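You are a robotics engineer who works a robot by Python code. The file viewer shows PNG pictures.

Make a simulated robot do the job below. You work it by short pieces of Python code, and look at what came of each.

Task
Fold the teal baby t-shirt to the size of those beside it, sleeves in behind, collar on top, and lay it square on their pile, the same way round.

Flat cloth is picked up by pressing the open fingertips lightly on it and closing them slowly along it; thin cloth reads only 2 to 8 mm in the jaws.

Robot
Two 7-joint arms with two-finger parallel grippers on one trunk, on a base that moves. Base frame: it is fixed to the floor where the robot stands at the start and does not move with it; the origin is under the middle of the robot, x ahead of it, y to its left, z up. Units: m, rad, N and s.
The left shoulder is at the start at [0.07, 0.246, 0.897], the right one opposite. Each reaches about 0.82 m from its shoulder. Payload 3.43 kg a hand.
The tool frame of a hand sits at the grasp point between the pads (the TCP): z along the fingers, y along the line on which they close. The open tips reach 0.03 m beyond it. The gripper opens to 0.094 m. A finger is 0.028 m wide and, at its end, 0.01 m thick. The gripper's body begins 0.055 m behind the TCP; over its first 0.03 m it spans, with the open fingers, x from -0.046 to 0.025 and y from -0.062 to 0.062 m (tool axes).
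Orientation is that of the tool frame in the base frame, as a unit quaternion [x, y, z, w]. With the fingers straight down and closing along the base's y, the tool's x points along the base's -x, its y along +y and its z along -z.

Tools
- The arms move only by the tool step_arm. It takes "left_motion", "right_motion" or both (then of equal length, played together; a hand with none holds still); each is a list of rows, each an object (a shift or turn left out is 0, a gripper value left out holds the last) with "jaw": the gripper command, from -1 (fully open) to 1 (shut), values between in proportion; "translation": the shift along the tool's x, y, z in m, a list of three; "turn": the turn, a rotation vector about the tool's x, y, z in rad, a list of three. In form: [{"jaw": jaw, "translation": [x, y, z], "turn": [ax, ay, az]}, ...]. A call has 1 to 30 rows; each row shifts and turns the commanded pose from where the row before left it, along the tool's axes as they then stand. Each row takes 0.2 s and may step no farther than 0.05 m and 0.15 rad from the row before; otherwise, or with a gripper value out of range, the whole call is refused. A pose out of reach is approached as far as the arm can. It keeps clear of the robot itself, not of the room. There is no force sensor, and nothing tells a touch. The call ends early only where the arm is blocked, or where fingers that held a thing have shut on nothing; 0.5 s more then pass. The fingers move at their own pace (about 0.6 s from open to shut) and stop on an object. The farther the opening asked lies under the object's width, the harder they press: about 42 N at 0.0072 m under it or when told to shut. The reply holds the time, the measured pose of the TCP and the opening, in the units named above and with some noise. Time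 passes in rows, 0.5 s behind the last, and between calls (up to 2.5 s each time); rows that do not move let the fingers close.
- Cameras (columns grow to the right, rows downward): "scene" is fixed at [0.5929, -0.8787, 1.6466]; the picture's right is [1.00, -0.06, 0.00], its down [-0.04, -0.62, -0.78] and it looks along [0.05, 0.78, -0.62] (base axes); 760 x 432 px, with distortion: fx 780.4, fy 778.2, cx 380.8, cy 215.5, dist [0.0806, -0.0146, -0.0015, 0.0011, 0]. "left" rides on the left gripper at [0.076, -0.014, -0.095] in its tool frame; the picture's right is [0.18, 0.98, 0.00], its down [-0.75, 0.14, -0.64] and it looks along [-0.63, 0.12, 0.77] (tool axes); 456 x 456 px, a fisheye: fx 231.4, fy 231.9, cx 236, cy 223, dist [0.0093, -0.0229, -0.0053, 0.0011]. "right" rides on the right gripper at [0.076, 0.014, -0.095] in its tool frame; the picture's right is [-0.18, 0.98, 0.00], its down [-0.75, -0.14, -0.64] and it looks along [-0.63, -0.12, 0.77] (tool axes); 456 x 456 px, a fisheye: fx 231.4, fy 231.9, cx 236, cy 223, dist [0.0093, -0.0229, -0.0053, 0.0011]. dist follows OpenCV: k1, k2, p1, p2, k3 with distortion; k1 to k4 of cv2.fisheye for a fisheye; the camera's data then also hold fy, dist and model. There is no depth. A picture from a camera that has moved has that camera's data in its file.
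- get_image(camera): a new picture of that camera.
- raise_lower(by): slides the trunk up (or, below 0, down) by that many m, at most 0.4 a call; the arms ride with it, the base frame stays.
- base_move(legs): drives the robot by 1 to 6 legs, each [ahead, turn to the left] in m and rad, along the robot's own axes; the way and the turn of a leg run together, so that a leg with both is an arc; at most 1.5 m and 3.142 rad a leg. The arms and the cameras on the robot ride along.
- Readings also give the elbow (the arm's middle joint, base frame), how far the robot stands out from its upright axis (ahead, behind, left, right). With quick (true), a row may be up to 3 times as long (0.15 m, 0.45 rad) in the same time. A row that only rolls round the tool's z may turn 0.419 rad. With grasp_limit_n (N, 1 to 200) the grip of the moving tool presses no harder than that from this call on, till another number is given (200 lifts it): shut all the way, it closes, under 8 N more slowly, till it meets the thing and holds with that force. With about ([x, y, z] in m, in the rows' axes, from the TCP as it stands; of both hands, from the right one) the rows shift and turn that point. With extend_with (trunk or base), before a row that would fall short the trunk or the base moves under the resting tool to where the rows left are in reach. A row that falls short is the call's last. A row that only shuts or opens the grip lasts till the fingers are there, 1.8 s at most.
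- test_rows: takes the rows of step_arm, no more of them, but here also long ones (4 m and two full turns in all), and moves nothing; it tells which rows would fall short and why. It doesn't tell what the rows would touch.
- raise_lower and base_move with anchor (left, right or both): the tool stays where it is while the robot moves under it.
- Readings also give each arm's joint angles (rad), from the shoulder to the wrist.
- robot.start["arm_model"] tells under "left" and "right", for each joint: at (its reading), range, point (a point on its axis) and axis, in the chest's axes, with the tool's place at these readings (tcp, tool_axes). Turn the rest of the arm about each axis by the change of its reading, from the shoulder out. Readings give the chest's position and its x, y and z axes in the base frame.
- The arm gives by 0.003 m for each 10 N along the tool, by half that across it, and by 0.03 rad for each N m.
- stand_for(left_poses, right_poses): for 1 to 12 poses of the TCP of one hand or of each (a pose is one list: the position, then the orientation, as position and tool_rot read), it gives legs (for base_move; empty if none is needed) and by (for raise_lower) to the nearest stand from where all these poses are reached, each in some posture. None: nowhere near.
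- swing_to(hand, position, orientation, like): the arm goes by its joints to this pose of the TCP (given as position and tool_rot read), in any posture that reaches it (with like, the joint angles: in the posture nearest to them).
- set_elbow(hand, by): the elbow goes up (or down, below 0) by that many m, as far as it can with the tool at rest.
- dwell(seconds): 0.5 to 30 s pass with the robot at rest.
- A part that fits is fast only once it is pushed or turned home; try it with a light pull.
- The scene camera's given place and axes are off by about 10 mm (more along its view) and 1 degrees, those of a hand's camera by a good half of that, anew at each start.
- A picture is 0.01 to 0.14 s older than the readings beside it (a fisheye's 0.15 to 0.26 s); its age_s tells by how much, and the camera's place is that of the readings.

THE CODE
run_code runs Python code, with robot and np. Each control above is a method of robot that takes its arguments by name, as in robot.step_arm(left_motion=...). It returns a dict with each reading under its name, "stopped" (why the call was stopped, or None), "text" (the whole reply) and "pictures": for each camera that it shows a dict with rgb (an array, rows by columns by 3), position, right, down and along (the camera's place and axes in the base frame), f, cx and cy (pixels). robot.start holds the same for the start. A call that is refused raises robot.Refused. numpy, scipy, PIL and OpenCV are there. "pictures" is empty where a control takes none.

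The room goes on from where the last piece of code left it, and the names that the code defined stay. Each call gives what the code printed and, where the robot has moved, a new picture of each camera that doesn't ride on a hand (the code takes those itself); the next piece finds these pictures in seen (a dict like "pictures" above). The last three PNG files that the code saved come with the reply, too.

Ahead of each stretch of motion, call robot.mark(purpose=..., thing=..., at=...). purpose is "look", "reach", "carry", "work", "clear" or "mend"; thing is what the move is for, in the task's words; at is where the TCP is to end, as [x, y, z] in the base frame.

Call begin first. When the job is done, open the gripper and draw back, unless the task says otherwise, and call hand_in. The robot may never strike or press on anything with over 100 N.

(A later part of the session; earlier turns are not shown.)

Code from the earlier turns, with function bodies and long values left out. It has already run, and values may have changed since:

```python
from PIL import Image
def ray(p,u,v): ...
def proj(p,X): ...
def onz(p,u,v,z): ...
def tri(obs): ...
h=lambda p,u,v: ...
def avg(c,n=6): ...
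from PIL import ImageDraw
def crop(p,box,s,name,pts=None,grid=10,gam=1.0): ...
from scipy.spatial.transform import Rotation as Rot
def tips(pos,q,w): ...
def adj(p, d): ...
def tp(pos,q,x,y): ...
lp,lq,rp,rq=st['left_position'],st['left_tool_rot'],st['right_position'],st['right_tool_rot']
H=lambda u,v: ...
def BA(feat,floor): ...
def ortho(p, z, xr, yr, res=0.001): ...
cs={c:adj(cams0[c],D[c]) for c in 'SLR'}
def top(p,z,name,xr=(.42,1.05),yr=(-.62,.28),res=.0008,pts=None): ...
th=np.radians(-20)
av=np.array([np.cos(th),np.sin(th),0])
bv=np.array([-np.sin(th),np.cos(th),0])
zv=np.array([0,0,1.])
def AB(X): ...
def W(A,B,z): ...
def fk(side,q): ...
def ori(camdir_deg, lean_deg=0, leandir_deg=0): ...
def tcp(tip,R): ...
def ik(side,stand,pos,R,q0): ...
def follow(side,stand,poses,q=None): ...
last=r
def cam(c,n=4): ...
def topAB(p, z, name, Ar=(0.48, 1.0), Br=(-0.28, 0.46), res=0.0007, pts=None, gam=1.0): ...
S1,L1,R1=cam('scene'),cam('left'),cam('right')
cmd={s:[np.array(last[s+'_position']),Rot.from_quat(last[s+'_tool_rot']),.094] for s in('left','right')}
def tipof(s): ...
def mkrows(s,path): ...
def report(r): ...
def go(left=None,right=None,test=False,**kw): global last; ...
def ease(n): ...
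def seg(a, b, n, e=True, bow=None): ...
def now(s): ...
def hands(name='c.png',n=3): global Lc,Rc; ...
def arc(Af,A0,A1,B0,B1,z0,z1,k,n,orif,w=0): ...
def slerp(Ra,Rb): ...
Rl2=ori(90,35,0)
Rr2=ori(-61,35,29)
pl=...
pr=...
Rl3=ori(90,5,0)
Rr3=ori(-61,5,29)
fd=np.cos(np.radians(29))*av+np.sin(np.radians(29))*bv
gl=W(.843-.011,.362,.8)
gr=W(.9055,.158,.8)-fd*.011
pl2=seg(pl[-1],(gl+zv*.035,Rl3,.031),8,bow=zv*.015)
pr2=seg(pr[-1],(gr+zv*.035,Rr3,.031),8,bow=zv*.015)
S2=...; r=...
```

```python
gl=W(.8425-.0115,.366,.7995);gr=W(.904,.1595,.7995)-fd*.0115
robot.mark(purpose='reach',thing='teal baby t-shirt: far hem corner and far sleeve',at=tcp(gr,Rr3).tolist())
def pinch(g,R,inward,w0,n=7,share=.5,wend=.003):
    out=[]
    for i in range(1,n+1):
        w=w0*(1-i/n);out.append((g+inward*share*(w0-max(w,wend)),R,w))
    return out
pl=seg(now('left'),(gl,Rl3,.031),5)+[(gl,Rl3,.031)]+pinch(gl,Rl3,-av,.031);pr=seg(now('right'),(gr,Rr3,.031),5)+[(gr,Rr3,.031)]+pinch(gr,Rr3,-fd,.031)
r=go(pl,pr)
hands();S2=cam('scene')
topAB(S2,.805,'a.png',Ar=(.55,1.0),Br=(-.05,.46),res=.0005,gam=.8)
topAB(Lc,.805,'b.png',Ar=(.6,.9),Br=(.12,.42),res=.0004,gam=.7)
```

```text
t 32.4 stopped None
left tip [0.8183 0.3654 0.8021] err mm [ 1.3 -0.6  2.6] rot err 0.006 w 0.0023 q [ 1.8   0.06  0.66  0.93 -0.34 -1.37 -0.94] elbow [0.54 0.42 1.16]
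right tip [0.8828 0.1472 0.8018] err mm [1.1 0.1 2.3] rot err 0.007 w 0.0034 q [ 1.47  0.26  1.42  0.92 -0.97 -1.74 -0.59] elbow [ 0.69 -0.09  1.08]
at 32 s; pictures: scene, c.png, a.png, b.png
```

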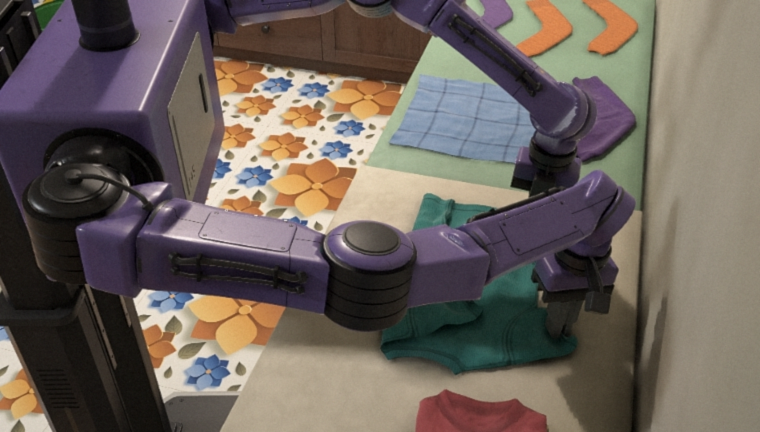

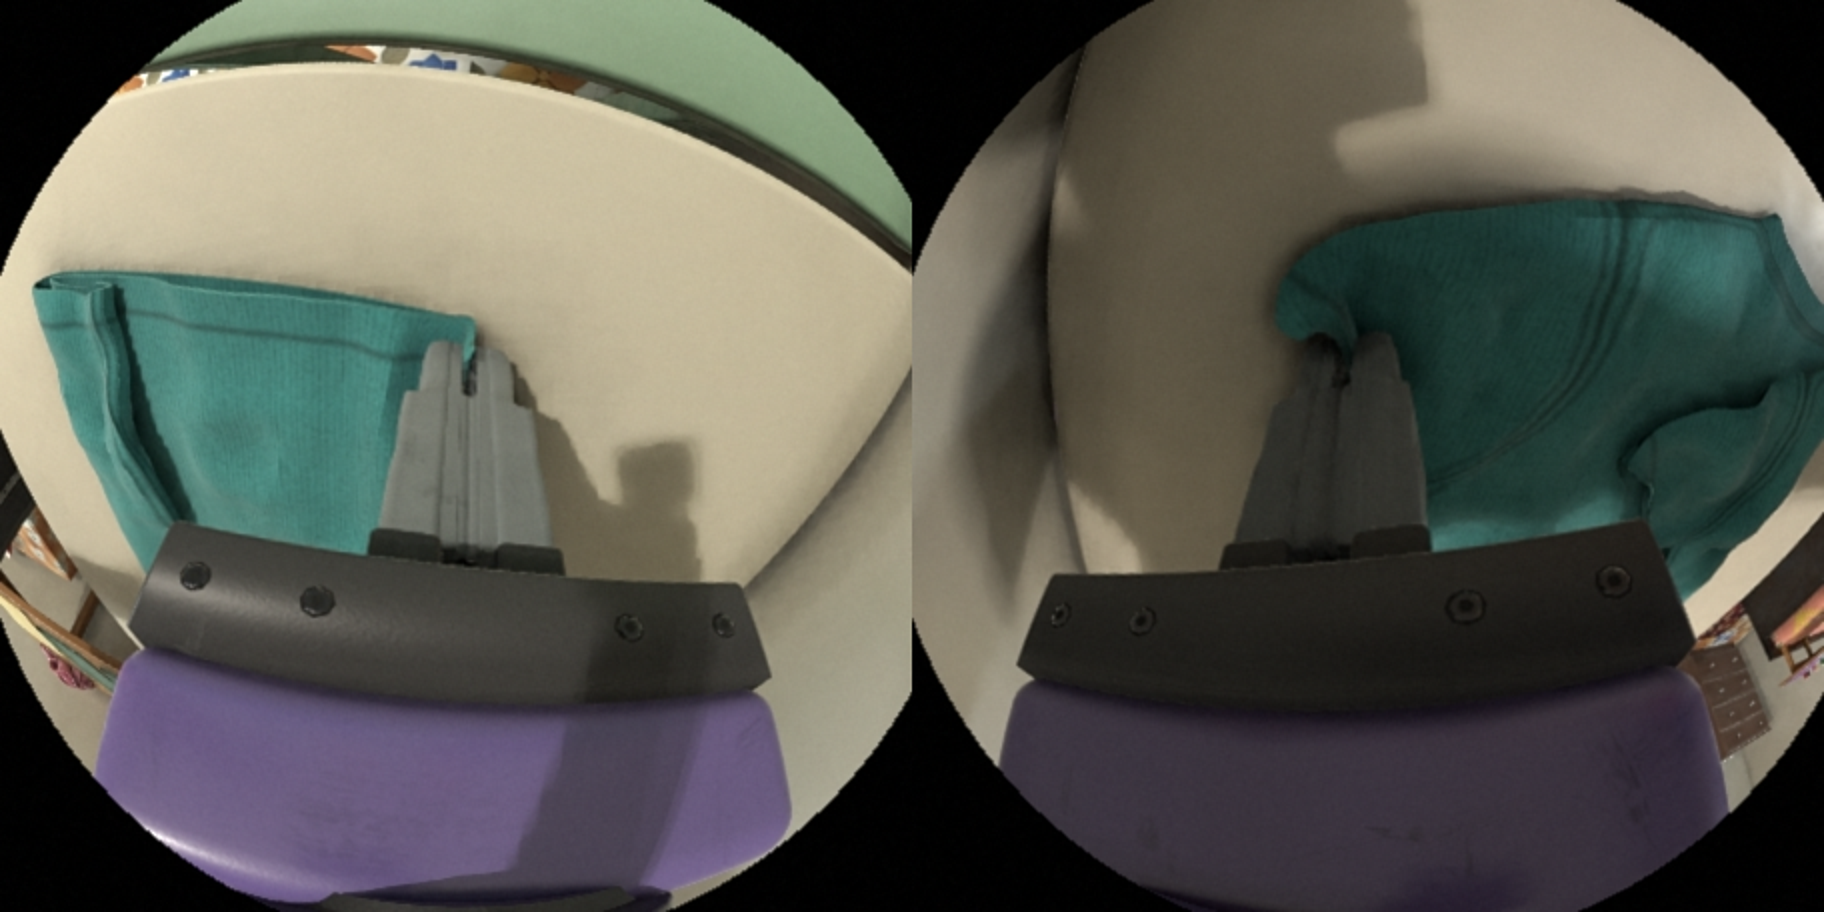

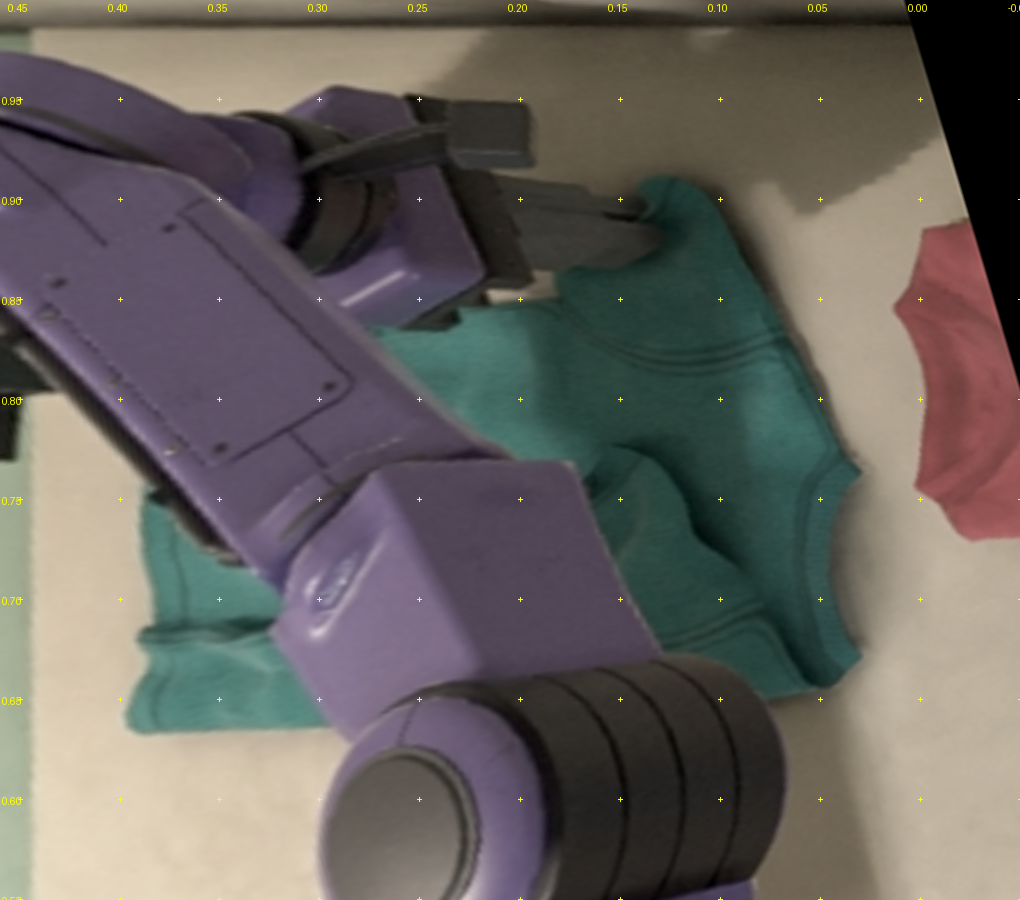

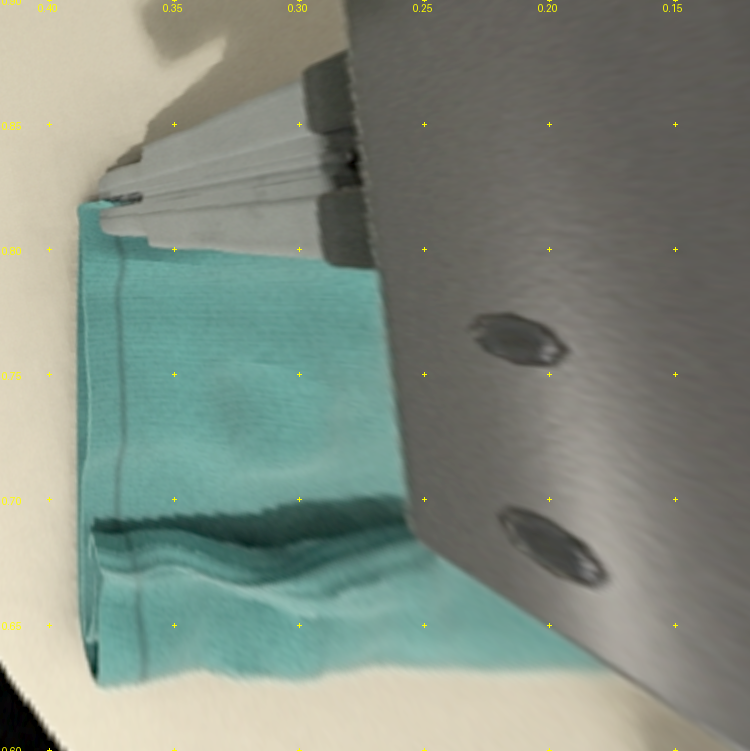

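```python
Rl4=ori(90,45,180);Rr4=ori(-112,42,158)
pl=[(W(.817,.366,.805),Rl3,0)]+arc(.784,.817,.751,.366,.366,.806,.817,.5,18,slerp(Rl3,Rl4))
pr=[(W(.882,.147,.806),Rr3,0)]+arc(.79,.882,.703,.147,.149,.808,.829,.5,18,slerp(Rr3,Rr4))
r=go(pl,pr,test=True)
if 'every row' in r['text']:
    robot.mark(purpose='work',thing='teal baby t-shirt: fold the far side and sleeve in',at=tcp(pr[-1][0],pr[-1][1]).tolist())
    r=go(pl,pr)
    hands();S2=cam('scene')
    topAB(S2,.808,'a.png',Ar=(.55,.9),Br=(-.05,.46),res=.0005,gam=.8)
    topAB(Rc,.808,'b.png',Ar=(.58,.9),Br=(0,.32),res=.0004,gam=.6)
```

```text
max step 0.022574112926251447 0.08854910197770144 [19, 19]
every row is in reach
t 37.6 stopped None
left tip [0.7517 0.3658 0.8164] err mm [ 0.7 -0.2 -0.6] rot err 0.004 w 0.0023 q [ 2.32 -0.11  0.16  2.09 -0.23  0.64 -1.78] elbow [0.49 0.37 1.29]
right tip [0.7048 0.149  0.829 ] err mm [ 1.8 -0.   0. ] rot err 0.002 w 0.0032 q [ 1.89  0.06  0.97  1.97 -1.32 -1.86  1.62] elbow [ 0.67 -0.05  1.19]
at 39 s; pictures: scene, c.png, a.png, b.png
```

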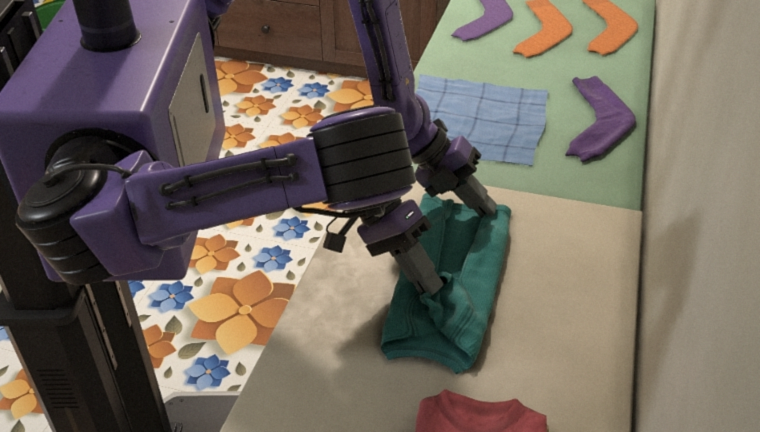

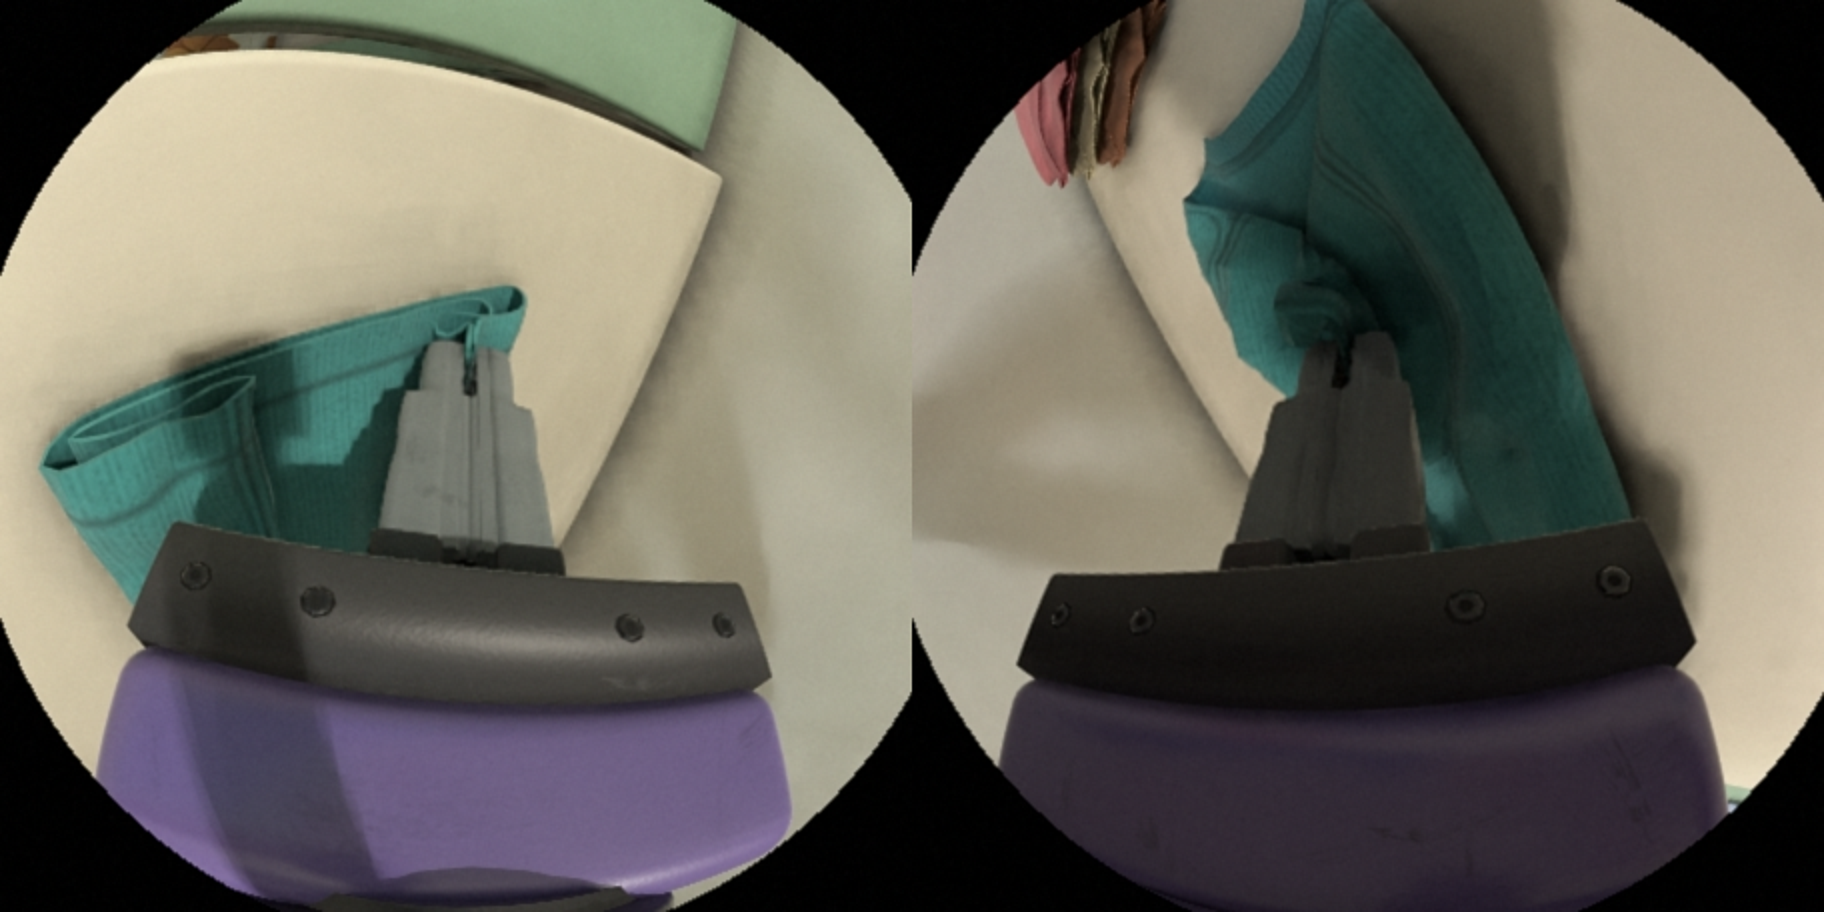

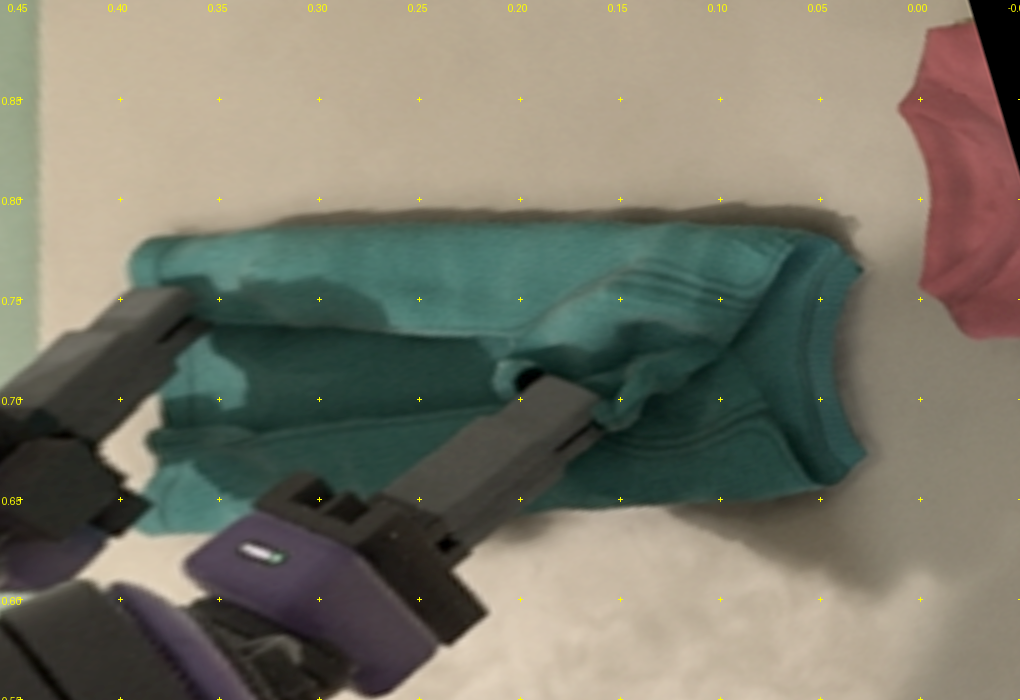

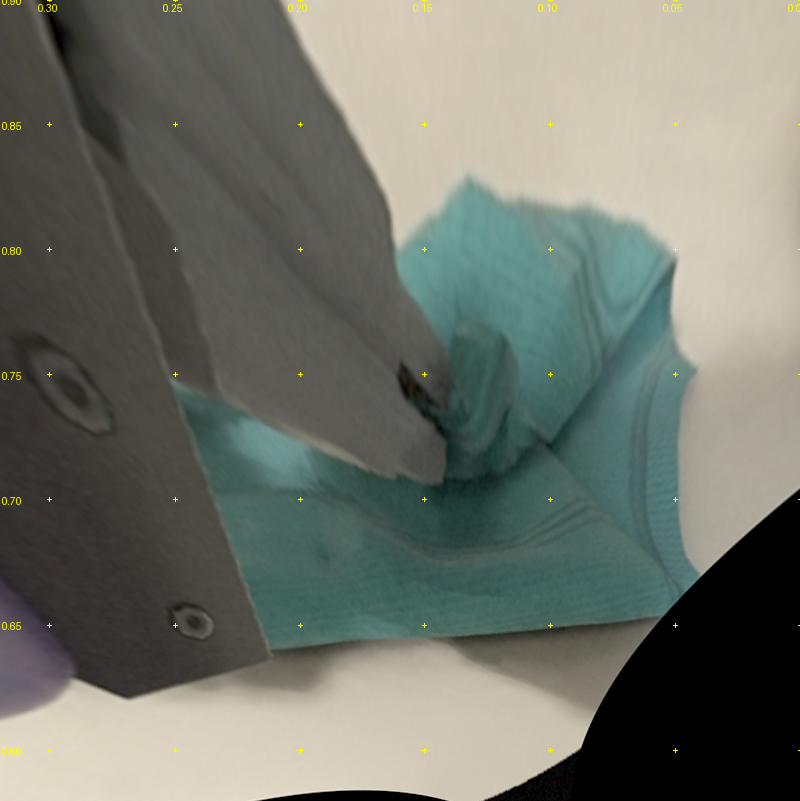

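```python
def intool(p,uv,pos,R,axis,val):
    o,d=ray(p,*uv);o=R.inv().apply(o-pos);d=R.inv().apply(d);return (o+d*(val-o[axis])/d[axis]).round(3)
R0=Rot.from_quat(rq)
for n,uv in [('box front top right',(183.5,106)),('box front bottom right',(189,134)),('box back top right',(187,93)),('box back bottom right',(191.5,121)),('body front left',(107,118)),('body front right',(165,125))]:
    print(n,[intool(cs['S'],uv,np.array(rp),R0,1,y) for y in(-.06,-.03,-.015,0,.015)])
crop(S2,(290,100,520,310),5,'a.png',gam=.55)
p,R,w=cmd['right']
pts=[p+R.apply(x) for x in [(.076,.014,-.095),(.096,.014,-.095),(.076,.034,-.095),(.076,-.006,-.095),(0,0,-.19),(0,0,.03)]]
p,R,w=cmd['left']
pts+=[p+R.apply((x,y,z)) for x in(-.054,) for y in(-.02,.02) for z in(-.07,-.11)]
crop(S2,(290,100,520,310),5,'a.png',pts,gam=.55)
crop(S1,(350,0,560,240),5,'b.png',gam=.55)
topAB(R1,.85,'c.png',Ar=(.7,.95),Br=(-.24,.02),res=.0003)
```

```text
box front top right [array([-0.056, -0.06 , -0.123]), array([-0.049, -0.03 , -0.104]), array([-0.046, -0.015, -0.095]), array([-0.043,  0.   , -0.086]), array([-0.039,  0.015, -0.077])]
box front bottom right [array([-0.056, -0.06 , -0.091]), array([-0.049, -0.03 , -0.071]), array([-0.046, -0.015, -0.061]), array([-0.042,  0.   , -0.051]), array([-0.039,  0.015, -0.041])]
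box back top right [array([-0.062, -0.06 , -0.137]), array([-0.055, -0.03 , -0.119]), array([-0.052, -0.015, -0.11 ]), array([-0.049, -0.   , -0.101]), array([-0.046,  0.015, -0.092])]
box back bottom right [array([-0.061, -0.06 , -0.106]), array([-0.054, -0.03 , -0.086]), array([-0.051, -0.015, -0.077]), array([-0.048,  0.   , -0.067]), array([-0.044,  0.015, -0.058])]
body front left [array([ 0.017, -0.06 , -0.112]), array([ 0.027, -0.03 , -0.094]), array([ 0.032, -0.015, -0.084]), array([ 0.037, -0.   , -0.075]), array([ 0.042,  0.015, -0.065])]
body front right [array([-0.035, -0.06 , -0.102]), array([-0.027, -0.03 , -0.083]), array([-0.023, -0.015, -0.073]), array([-0.02 ,  0.   , -0.064]), array([-0.016,  0.015, -0.054])]
at 39 s; pictures: a.png, b.png, c.png
```

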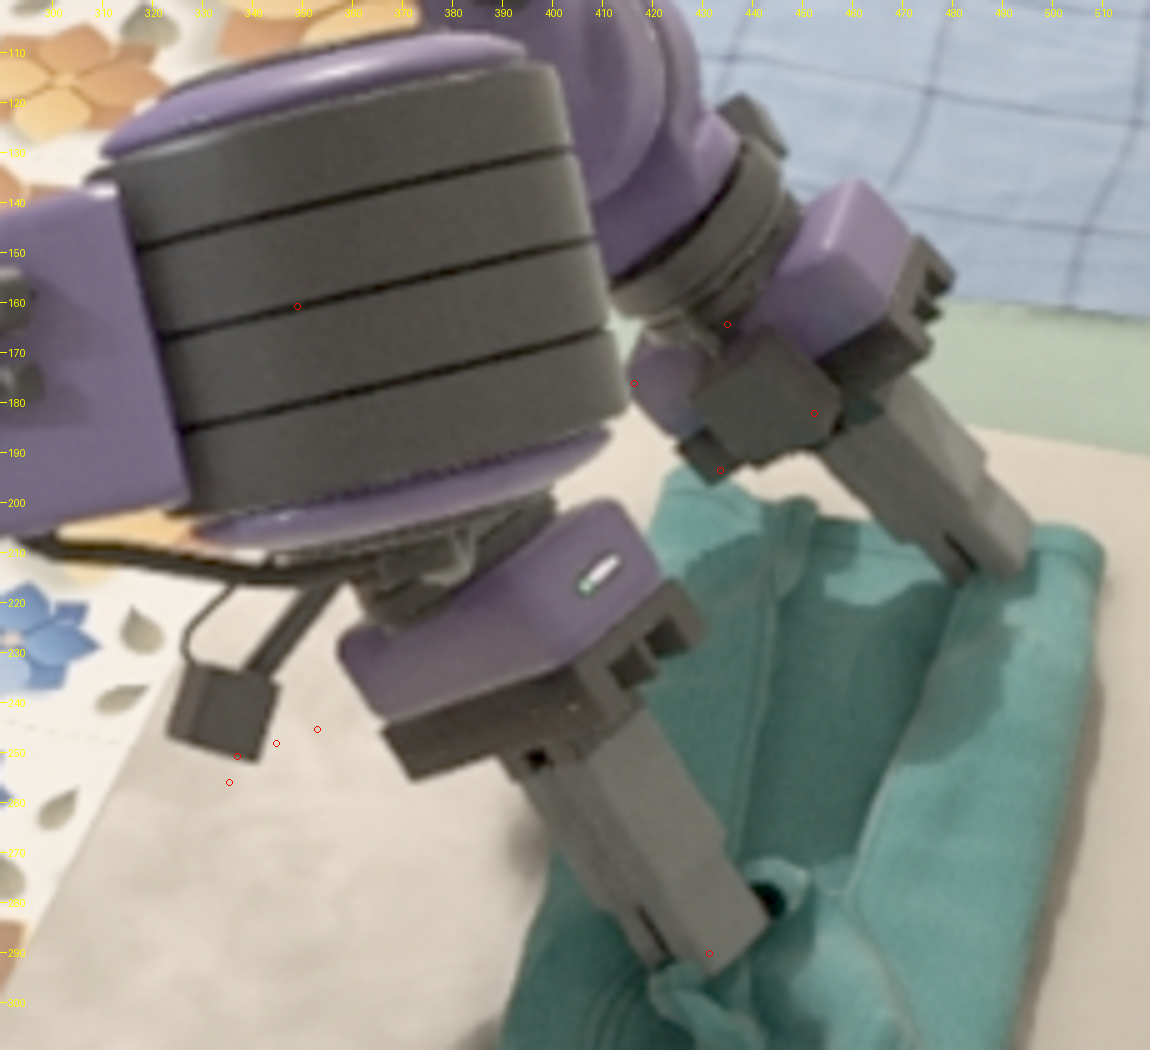

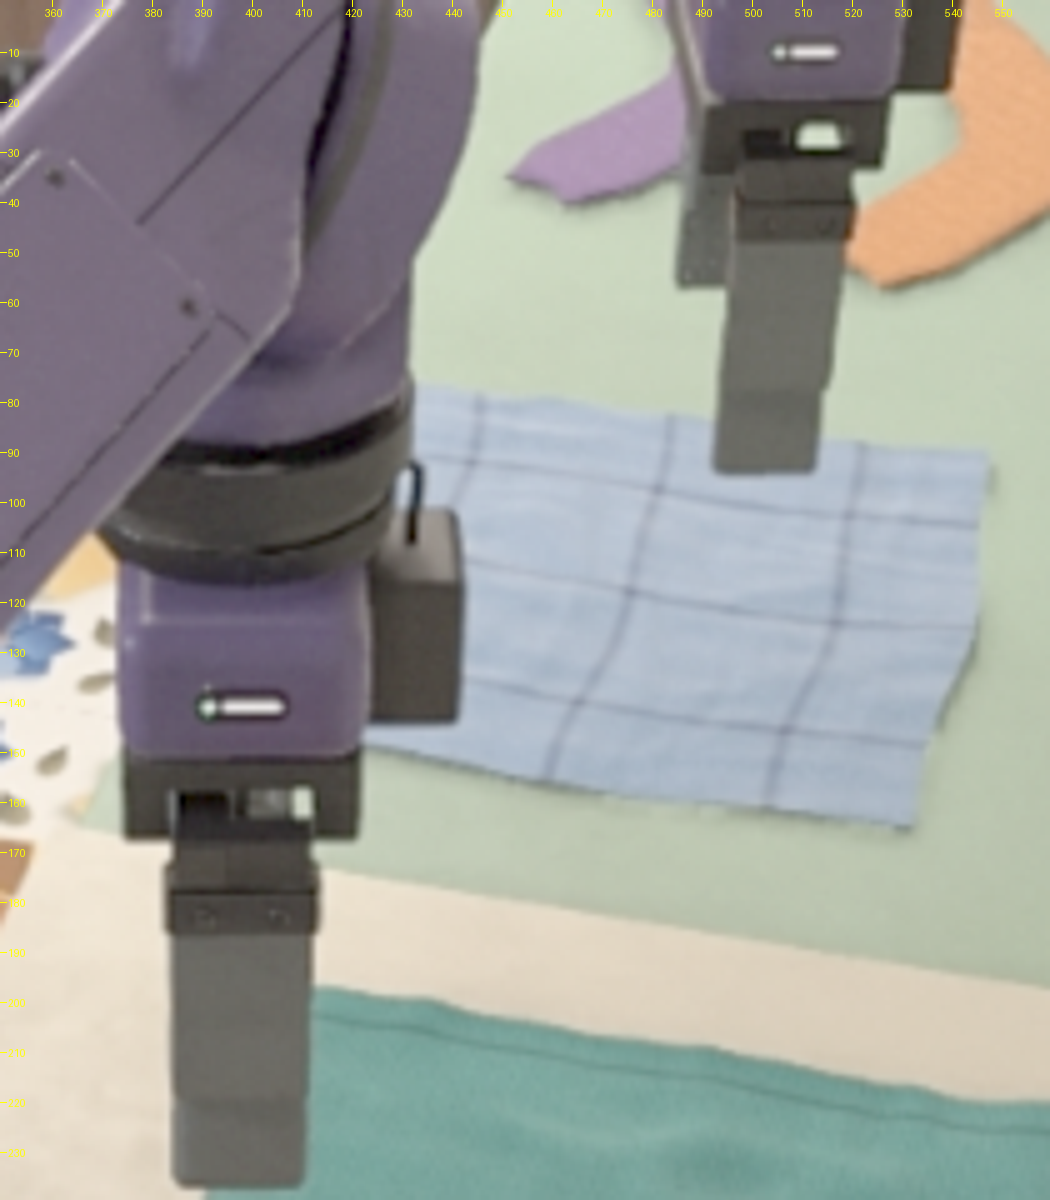

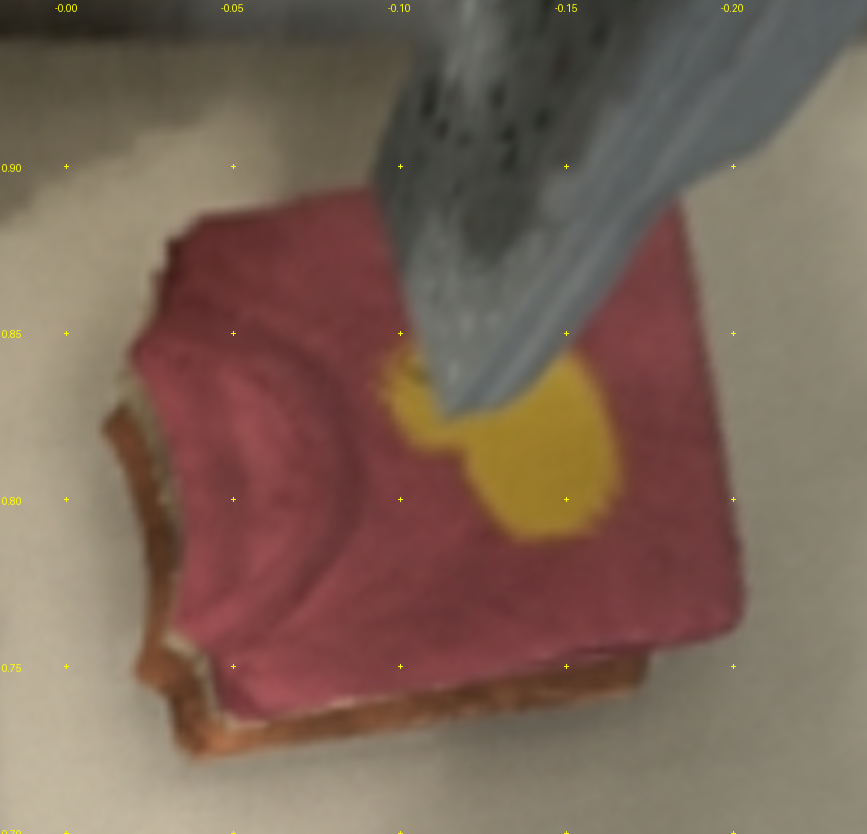

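```python
sd2=np.cos(np.radians(158))*av+np.sin(np.radians(158))*bv
t0=W(.703,.149,0)
pl=[(W(.750,.366,.8175),Rl4,.012),(W(.747,.366,.823),Rl4,.021),(W(.739,.366,.828),Rl4,.024),(W(.727,.366,.835),Rl4,.028),(W(.712,.366,.848),Rl4,.032)]
pr=[(t0+sd2*.003+zv*.830,Rr4,.012),(t0+sd2*.006+zv*.836,Rr4,.021),(t0+sd2*.015+zv*.841,Rr4,.024),(t0+sd2*.028+zv*.848,Rr4,.028),(t0+sd2*.042+zv*.862,Rr4,.032)]
def ori2(camdir,leanB,splay):
    # splay: top leans toward +A (deg) about the closing line; then the top leans toward +B by leanB
    return Rot.from_rotvec(np.cross(zv,bv)*np.radians(leanB))*Rot.from_rotvec(np.cross(zv,av)*np.radians(splay))*ori(camdir)
pl+=seg(pl[-1],(W(.61,.35,.90),ori2(165,5,-14),.034),15);pr+=seg(pr[-1],(W(.76,.20,.90),ori2(-25,0,0),.034),15)
r=go(pl,pr,test=True)
```

```text
max step 0.019849433241279166 0.14781428167066246 [20, 20]
every row is in reach
at 42 s; pictures: scene
```

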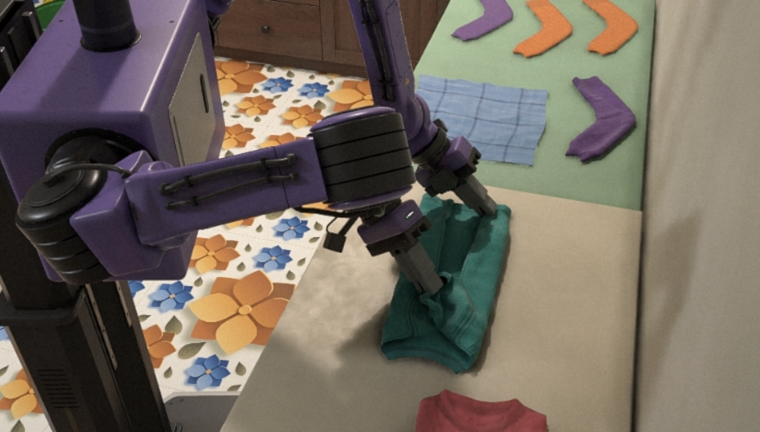

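```python
base_l=[pl[4],pl[12],pl[-1]];base_r=[pr[4],pr[12],pr[-1]]
for sl,sr,gap in [(-8,4,.105),(-10,6,.095),(-14,6,.095),(0,0,.08)]:
    print('---',sl,sr,gap)
    tl=base_l+[(W(.712-gap/2,.25,.85),ori2(180,9,sl),.03),(W(.712-gap/2,.2,.97),ori2(180,-15,sl),.0),(W(.712-gap/2,.1,.84),ori2(180,-35,sl),.0),(W(.712-gap/2,.05,.82),ori2(180,-15,sl),.04)]
    tr=base_r+[(W(.712+gap/2,.25,.85),ori2(0,9,sr),.03),(W(.712+gap/2,.2,.97),ori2(0,-15,sr),.0),(W(.712+gap/2,.1,.84),ori2(0,-35,sr),.0),(W(.712+gap/2,.05,.82),ori2(0,-15,sr),.04)]
    r=go(tl,tr,test=True)
PL=[('hem',(.657,.372,.8),ori2(180,9,-8)),('apex',(.657,.21,.96),ori2(180,-15,-8)),('end',(.66,.07,.83),ori2(180,-40,-8)),('re',(.67,.05,.8),ori2(180,-15,-10)),('lift',(.68,.0,1.03),ori2(180,10,-10)),('hang',(.78,-.18,1.03),ori2(189,30,-10)),('lay',(.76,-.06,.875),ori2(189,45,-10))]
PR=[('hem',(.76,.372,.8),ori2(0,9,4)),('apex',(.76,.21,.96),ori2(0,-15,4)),('end',(.763,.07,.83),ori2(0,-40,4)),('re',(.765,.05,.8),ori2(0,-15,4)),('lift',(.775,.0,1.03),ori2(0,10,4)),('hang',(.875,-.165,1.03),ori2(9,30,4)),('lay',(.855,-.045,.875),ori2(9,45,4))]
P7=lambda L_:[tcp(W(*t),R).tolist()+R.as_quat().tolist() for n,t,R in L_]
r=robot.stand_for(left_poses=P7(PL),right_poses=P7(PR));print(r)
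for stand in [(.31,.10,20,1.117),(.30,.10,25,1.117)]:
    print(stand)
    follow('left',stand,PL,np.array([2.0,.6,.8,2.1,-1.1,-1.,-1.5]));follow('right',stand,PR,np.array([1.6,.2,1.2,1.2,-.9,-1.6,-1.]))
```

```text
--- -8 4 0.105
max step 0.17330324795653643 0.9007592842931074 [7, 7]
left hand would fall short: row 6 (row 6: the arm would meet the robot's body; short by 0.008 m and 0.017 rad; no clear posture reaches the last pose from here; with extend_with the robot looks for a place from which the rows are in reach)
--- -10 6 0.095
max step 0.17327472372694933 0.9007592842931074 [7, 7]
left hand would fall short: row 6 (row 6: the arm would meet the robot's body; short by 0.064 m and 0.122 rad; no clear posture reaches the last pose from here; with extend_with the robot looks for a place from which the rows are in reach)
--- -14 6 0.095
max step 0.17327472372694933 0.9007592842931074 [7, 7]
left hand would fall short: row 6 (row 6: the arm would meet the robot's body; short by 0.097 m and 0.192 rad; no clear posture reaches the last pose from here; with extend_with the robot looks for a place from which the rows are in reach)
--- 0 0 0.08
max step 0.17332608900473442 0.9007592842931074 [7, 7]
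every row is in reach
{'stopped': None, 'text': 'legs: None\nby: None', 'legs': None, 'by': None, 'pictures': {}}
(0.31, 0.1, 20, 1.117)
left hem [ 2.13  0.68  0.64  2.14 -1.26 -0.79  1.09] err 0.000 0.000 worst 0.000 elbow [0.28 0.41 0.11]
left apex [ 2.19  0.15  1.29  1.98 -0.74 -1.7   1.85] err 0.000 0.000 worst 0.000 elbow [0.31 0.26 0.16]
left end [ 1.25 -0.37  1.45  1.45 -0.84 -2.83  2.64] err 0.030 0.155 worst 0.030 elbow [ 0.31  0.11 -0.08]
left re [ 1.24 -0.34  1.46  1.45 -1.3  -2.22  2.21] err 0.000 0.000 worst 0.026 elbow [ 0.32  0.12 -0.09]
left lift [ 2.09 -0.19  1.57  1.54 -0.75 -1.53  1.85] err 0.000 0.000 worst 0.000 elbow [0.31 0.16 0.14]
left hang [ 1.85 -0.37  1.57  1.22 -1.08 -0.95  1.72] err 0.057 0.202 worst 0.057 elbow [0.32 0.11 0.07]
left lay [ 1.35 -0.11  1.52  1.42 -1.43 -0.85  1.58] err 0.000 0.000 worst 0.044 elbow [ 0.35  0.19 -0.06]
right hem [ 1.39 -0.32  1.51  0.64 -1.01 -1.95 -1.18] err 0.000 0.000 worst 0.000 elbow [ 0.33 -0.13 -0.05]
right apex [ 1.91  0.68  1.35  1.9  -0.81 -1.46 -1.22] err 0.000 0.000 worst 0.000 elbow [ 0.3  -0.41  0.08]
right end [ 1.53  1.42  1.23  2.19 -1.06 -0.82 -2.11] err 0.000 0.000 worst 0.000 elbow [ 0.14 -0.53 -0.01]
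right re [ 1.65  1.2   1.15  2.15 -1.25 -1.22 -1.56] err 0.000 0.000 worst 0.000 elbow [ 0.2  -0.51 -0.  ]
right lift [ 2.37  0.98  1.05  2.02 -0.35 -2.17 -1.1 ] err 0.000 0.000 worst 0.000 elbow [ 0.21 -0.47  0.12]
right hang [ 2.61  0.94  0.54  1.76 -0.51 -2.33 -1.62] err 0.000 0.000 worst 0.000 elbow [ 0.18 -0.47  0.14]
right lay [ 2.17  0.29  0.44  1.63 -0.54 -1.83 -1.55] err 0.000 0.000 worst 0.000 elbow [ 0.32 -0.32  0.14]
(0.3, 0.1, 25, 1.117)
left hem [ 2.14  0.46  0.63  2.02 -1.07 -0.69  0.92] err 0.000 0.000 worst 0.000 elbow [0.31 0.36 0.12]
left apex [ 2.13  0.05  1.33  1.86 -0.76 -1.73  1.78] err 0.000 0.000 worst 0.000 elbow [0.32 0.23 0.15]
left end [ 1.14 -0.37  1.5   1.48 -1.03 -2.83  2.51] err 0.044 0.215 worst 0.044 elbow [ 0.3   0.11 -0.11]
left re [ 1.05 -0.37  1.57  1.42 -1.47 -2.33  2.11] err 0.009 0.042 worst 0.040 elbow [ 0.29  0.11 -0.13]
left lift [ 2.1  -0.29  1.58  1.43 -0.72 -1.53  1.75] err 0.000 0.000 worst 0.008 elbow [0.3  0.13 0.14]
left hang [ 1.83 -0.37  1.57  1.27 -1.11 -0.86  1.66] err 0.081 0.266 worst 0.081 elbow [0.32 0.11 0.07]
left lay [ 1.31 -0.24  1.55  1.27 -1.34 -0.89  1.44] err 0.000 0.000 worst 0.067 elbow [ 0.33  0.15 -0.07]
right hem [ 1.44 -0.14  1.43  0.83 -0.93 -1.89 -1.13] err 0.000 0.000 worst 0.000 elbow [ 0.35 -0.18 -0.04]
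right apex [ 1.94  0.82  1.32  1.96 -0.82 -1.47 -1.21] err 0.000 0.000 worst 0.000 elbow [ 0.28 -0.44  0.07]
right end [ 1.64  1.57  1.12  2.22 -1.05 -0.84 -2.14] err 0.000 0.000 worst 0.000 elbow [ 0.1  -0.54 -0.01]
right re [ 1.7   1.35  1.1   2.19 -1.26 -1.23 -1.58] err 0.000 0.000 worst 0.000 elbow [ 0.16 -0.52 -0.  ]
right lift [ 2.42  1.13  1.02  2.07 -0.32 -2.28 -1.02] err 0.000 0.000 worst 0.000 elbow [ 0.18 -0.5   0.1 ]
right hang [ 2.73  1.09  0.45  1.79 -0.49 -2.47 -1.52] err 0.000 0.000 worst 0.000 elbow [ 0.15 -0.5   0.12]
right lay [ 2.21  0.41  0.38  1.69 -0.58 -1.83 -1.53] err 0.000 0.000 worst 0.000 elbow [ 0.3  -0.35  0.14]
at 45 s; pictures: scene
```

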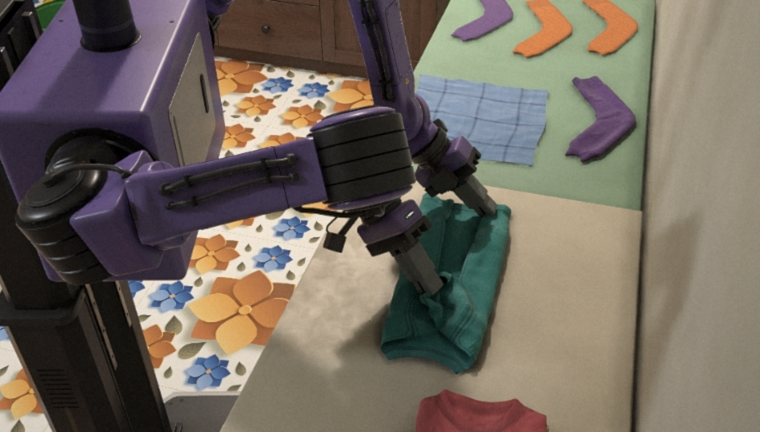

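```python
def stand_of(r0,legs):
    x,y=r0['chest position'][:2];h=np.arctan2(r0['chest axes'][1][0],r0['chest axes'][0][0])
    for d,t in legs:
        if abs(t)<1e-6: x+=d*np.cos(h);y+=d*np.sin(h)
        else: x+=d/t*(np.sin(h+t)-np.sin(h));y-=d/t*(np.cos(h+t)-np.cos(h))
        h+=t
    return AB([x,y,0])[:2],round(np.degrees(h-th),1)
print(stand_of(last,[]))
N3=[('hem',(.657,.372,.8),ori2(180,9,-6)),('apex',(.657,.21,.96),ori2(180,-5,-6)),('re',(.668,.055,.8),ori2(180,-16,-7))]
F3=[('hem',(.76,.372,.8),ori2(0,9,4)),('apex',(.76,.21,.96),ori2(0,-5,4)),('re',(.765,.055,.8),ori2(0,-16,5))]
N4=[N3[-1],('lift',(.68,.05,1.0),ori2(180,10,-8)),('hang',(.78,-.17,1.03),ori2(189,30,-10)),('lay',(.76,-.06,.875),ori2(189,45,-10))]
F4=[F3[-1],('lift',(.775,.05,1.0),ori2(0,10,4)),('hang',(.875,-.155,1.03),ori2(9,30,2)),('lay',(.855,-.045,.875),ori2(9,45,2))]
for n,a,b in [('3 left near',N3,F3),('3 left far',F3,N3),('4 left near',N4,F4),('4 left far',F4,N4),('34 left near',N3+N4[1:],F3+F4[1:])]:
    r=robot.stand_for(left_poses=P7(a),right_poses=P7(b));print(n,r['legs'],r['by'],None if r['legs'] is None else stand_of(last,r['legs']))
```

```text
(array([0.263 , 0.0859]), np.float64(23.9))
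3 left near None None None
3 left far None None None
4 left near None None None
4 left far [[0.075, 0.0], [0.0, -0.524]] 0.0 (array([0.3316, 0.1163]), np.float64(-6.1))
34 left near None None None
at 48 s; pictures: scene
```

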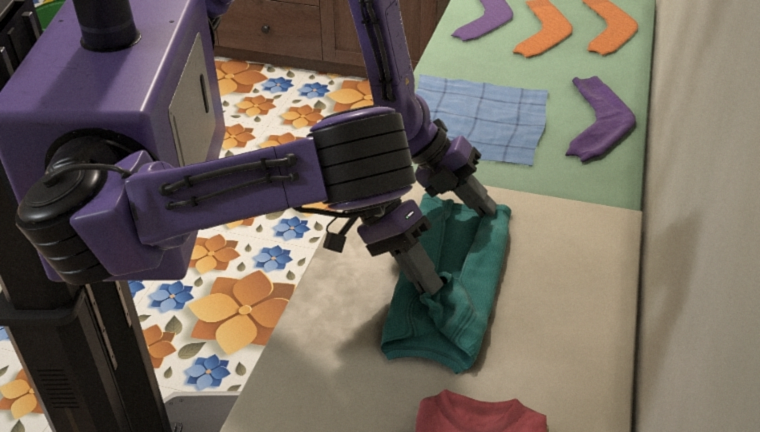

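```python
def stand_of(r0,legs):
    x,y=r0['chest position'][:2];h=np.arctan2(r0['chest axes'][0][1],r0['chest axes'][0][0])
    for d,t in legs:
        if abs(t)<1e-6: x+=d*np.cos(h);y+=d*np.sin(h)
        else: x+=d/t*(np.sin(h+t)-np.sin(h));y-=d/t*(np.cos(h+t)-np.cos(h))
        h+=t
    return (*AB([x,y,0])[:2],np.degrees(h-th),r0['chest position'][2])
def skel(side,q,stand):
    A,B,hd,z=stand;Rc_=Rot.from_euler('z',th+np.radians(hd)).as_matrix();c=W(A,B,z)
    t,R,pts,axs=fk(side,q);return Rc_@t+c,Rc_@R,pts@Rc_.T+c,axs@Rc_.T
def overlay(p,qs,stand,name,s=2):
    im=Image.fromarray((255*(p['rgb']/255.)**.65).astype(np.uint8));im=im.resize((im.width*s,im.height*s),Image.BICUBIC);d=ImageDraw.Draw(im)
    def ln(a,b,col):
        u=(proj(p,np.array([a,b]))+.5)*s;d.line(u.ravel().tolist(),fill=col,width=1);d.ellipse([u[1,0]-3,u[1,1]-3,u[1,0]+3,u[1,1]+3],outline=col)
    for side,q in qs.items():
        t,R,pts,axs=skel(side,q,stand)
        ln(pts[1],pts[3],'yellow');ln(pts[3],pts[5],'yellow');ln(pts[5],t,'yellow')
        ln(pts[5],pts[5]+axs[5]*.08,'red');ln(pts[5],pts[5]-axs[5]*.08,'cyan');ln(pts[5],pts[5]+axs[4]*.1,'lime')
    im.save(name)
st1=stand_of(last,[]);print(st1)
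overlay(S1,{'left':[2.651,0.068,0.396,1.438,0.187,-1.511,0.838],'right':[2.396,0.901,1.237,2.063,-0.316,-2.007,1.759]},st1,'a.png')
overlay(S2,{s:last[s+'_joint angles'] for s in('left','right')},st1,'b.png')
# bare overlay for the pose at the far cuff, to compare with that picture
for side,q in {'left':[1.83,0.02,0.64,0.84,-0.25,-1.47,-0.94],'right':[1.52,0.2,1.43,0.81,-0.89,-1.83,-0.61]}.items():
    t,R,pts,axs=skel(side,q,st1);print(side,'hover far',proj(S2,np.array([pts[3],pts[5],pts[5]+axs[5]*.06,pts[5]-axs[5]*.06,pts[5]+axs[4]*.06])).round(0).tolist(),AB(axs[5]))
for side,q in {'left':[1.89,0.15,0.62,1.25,-0.05,-1.8,-0.69],'right':[1.47,0.2,1.36,1.08,-0.35,-2.28,-0.08]}.items():
    t,R,pts,axs=skel(side,q,st1);print(side,'near end',proj(S2,np.array([pts[3],pts[5],pts[5]+axs[5]*.06,pts[5]-axs[5]*.06,pts[5]+axs[4]*.06])).round(0).tolist(),AB(axs[5]))
for side,q in {'left':[2.31,0.4,0.45,2.14,-1.12,-0.69,-0.44]}.items():
    t,R,pts,axs=skel(side,q,st1);print(side,'near pinch',proj(S2,np.array([pts[3],pts[5],pts[5]+axs[5]*.06,pts[5]-axs[5]*.06,pts[5]+axs[4]*.06])).round(0).tolist(),AB(axs[5]))
```

```text
(np.float64(0.263), np.float64(0.0859), np.float64(16.123800863997072), 1.1166)
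left hover far [[372.0, -23.0], [577.0, 93.0], [556.0, 85.0], [596.0, 100.0], [542.0, 69.0]] [-0.4653 -0.7024  0.5386]
right hover far [[370.0, 254.0], [614.0, 187.0], [651.0, 220.0], [577.0, 155.0], [647.0, 176.0]] [ 0.8173 -0.1167 -0.5642]
left near end [[369.0, -45.0], [526.0, 123.0], [516.0, 106.0], [536.0, 139.0], [501.0, 91.0]] [-0.2566 -0.5537  0.7922]
right near end [[369.0, 266.0], [546.0, 188.0], [560.0, 219.0], [532.0, 155.0], [567.0, 176.0]] [ 0.4005  0.1396 -0.9056]
left near pinch [[325.0, -131.0], [402.0, 92.0], [366.0, 79.0], [437.0, 104.0], [392.0, 52.0]] [-0.8218 -0.3692  0.4341]
at 48 s; pictures: a.png, b.png
```

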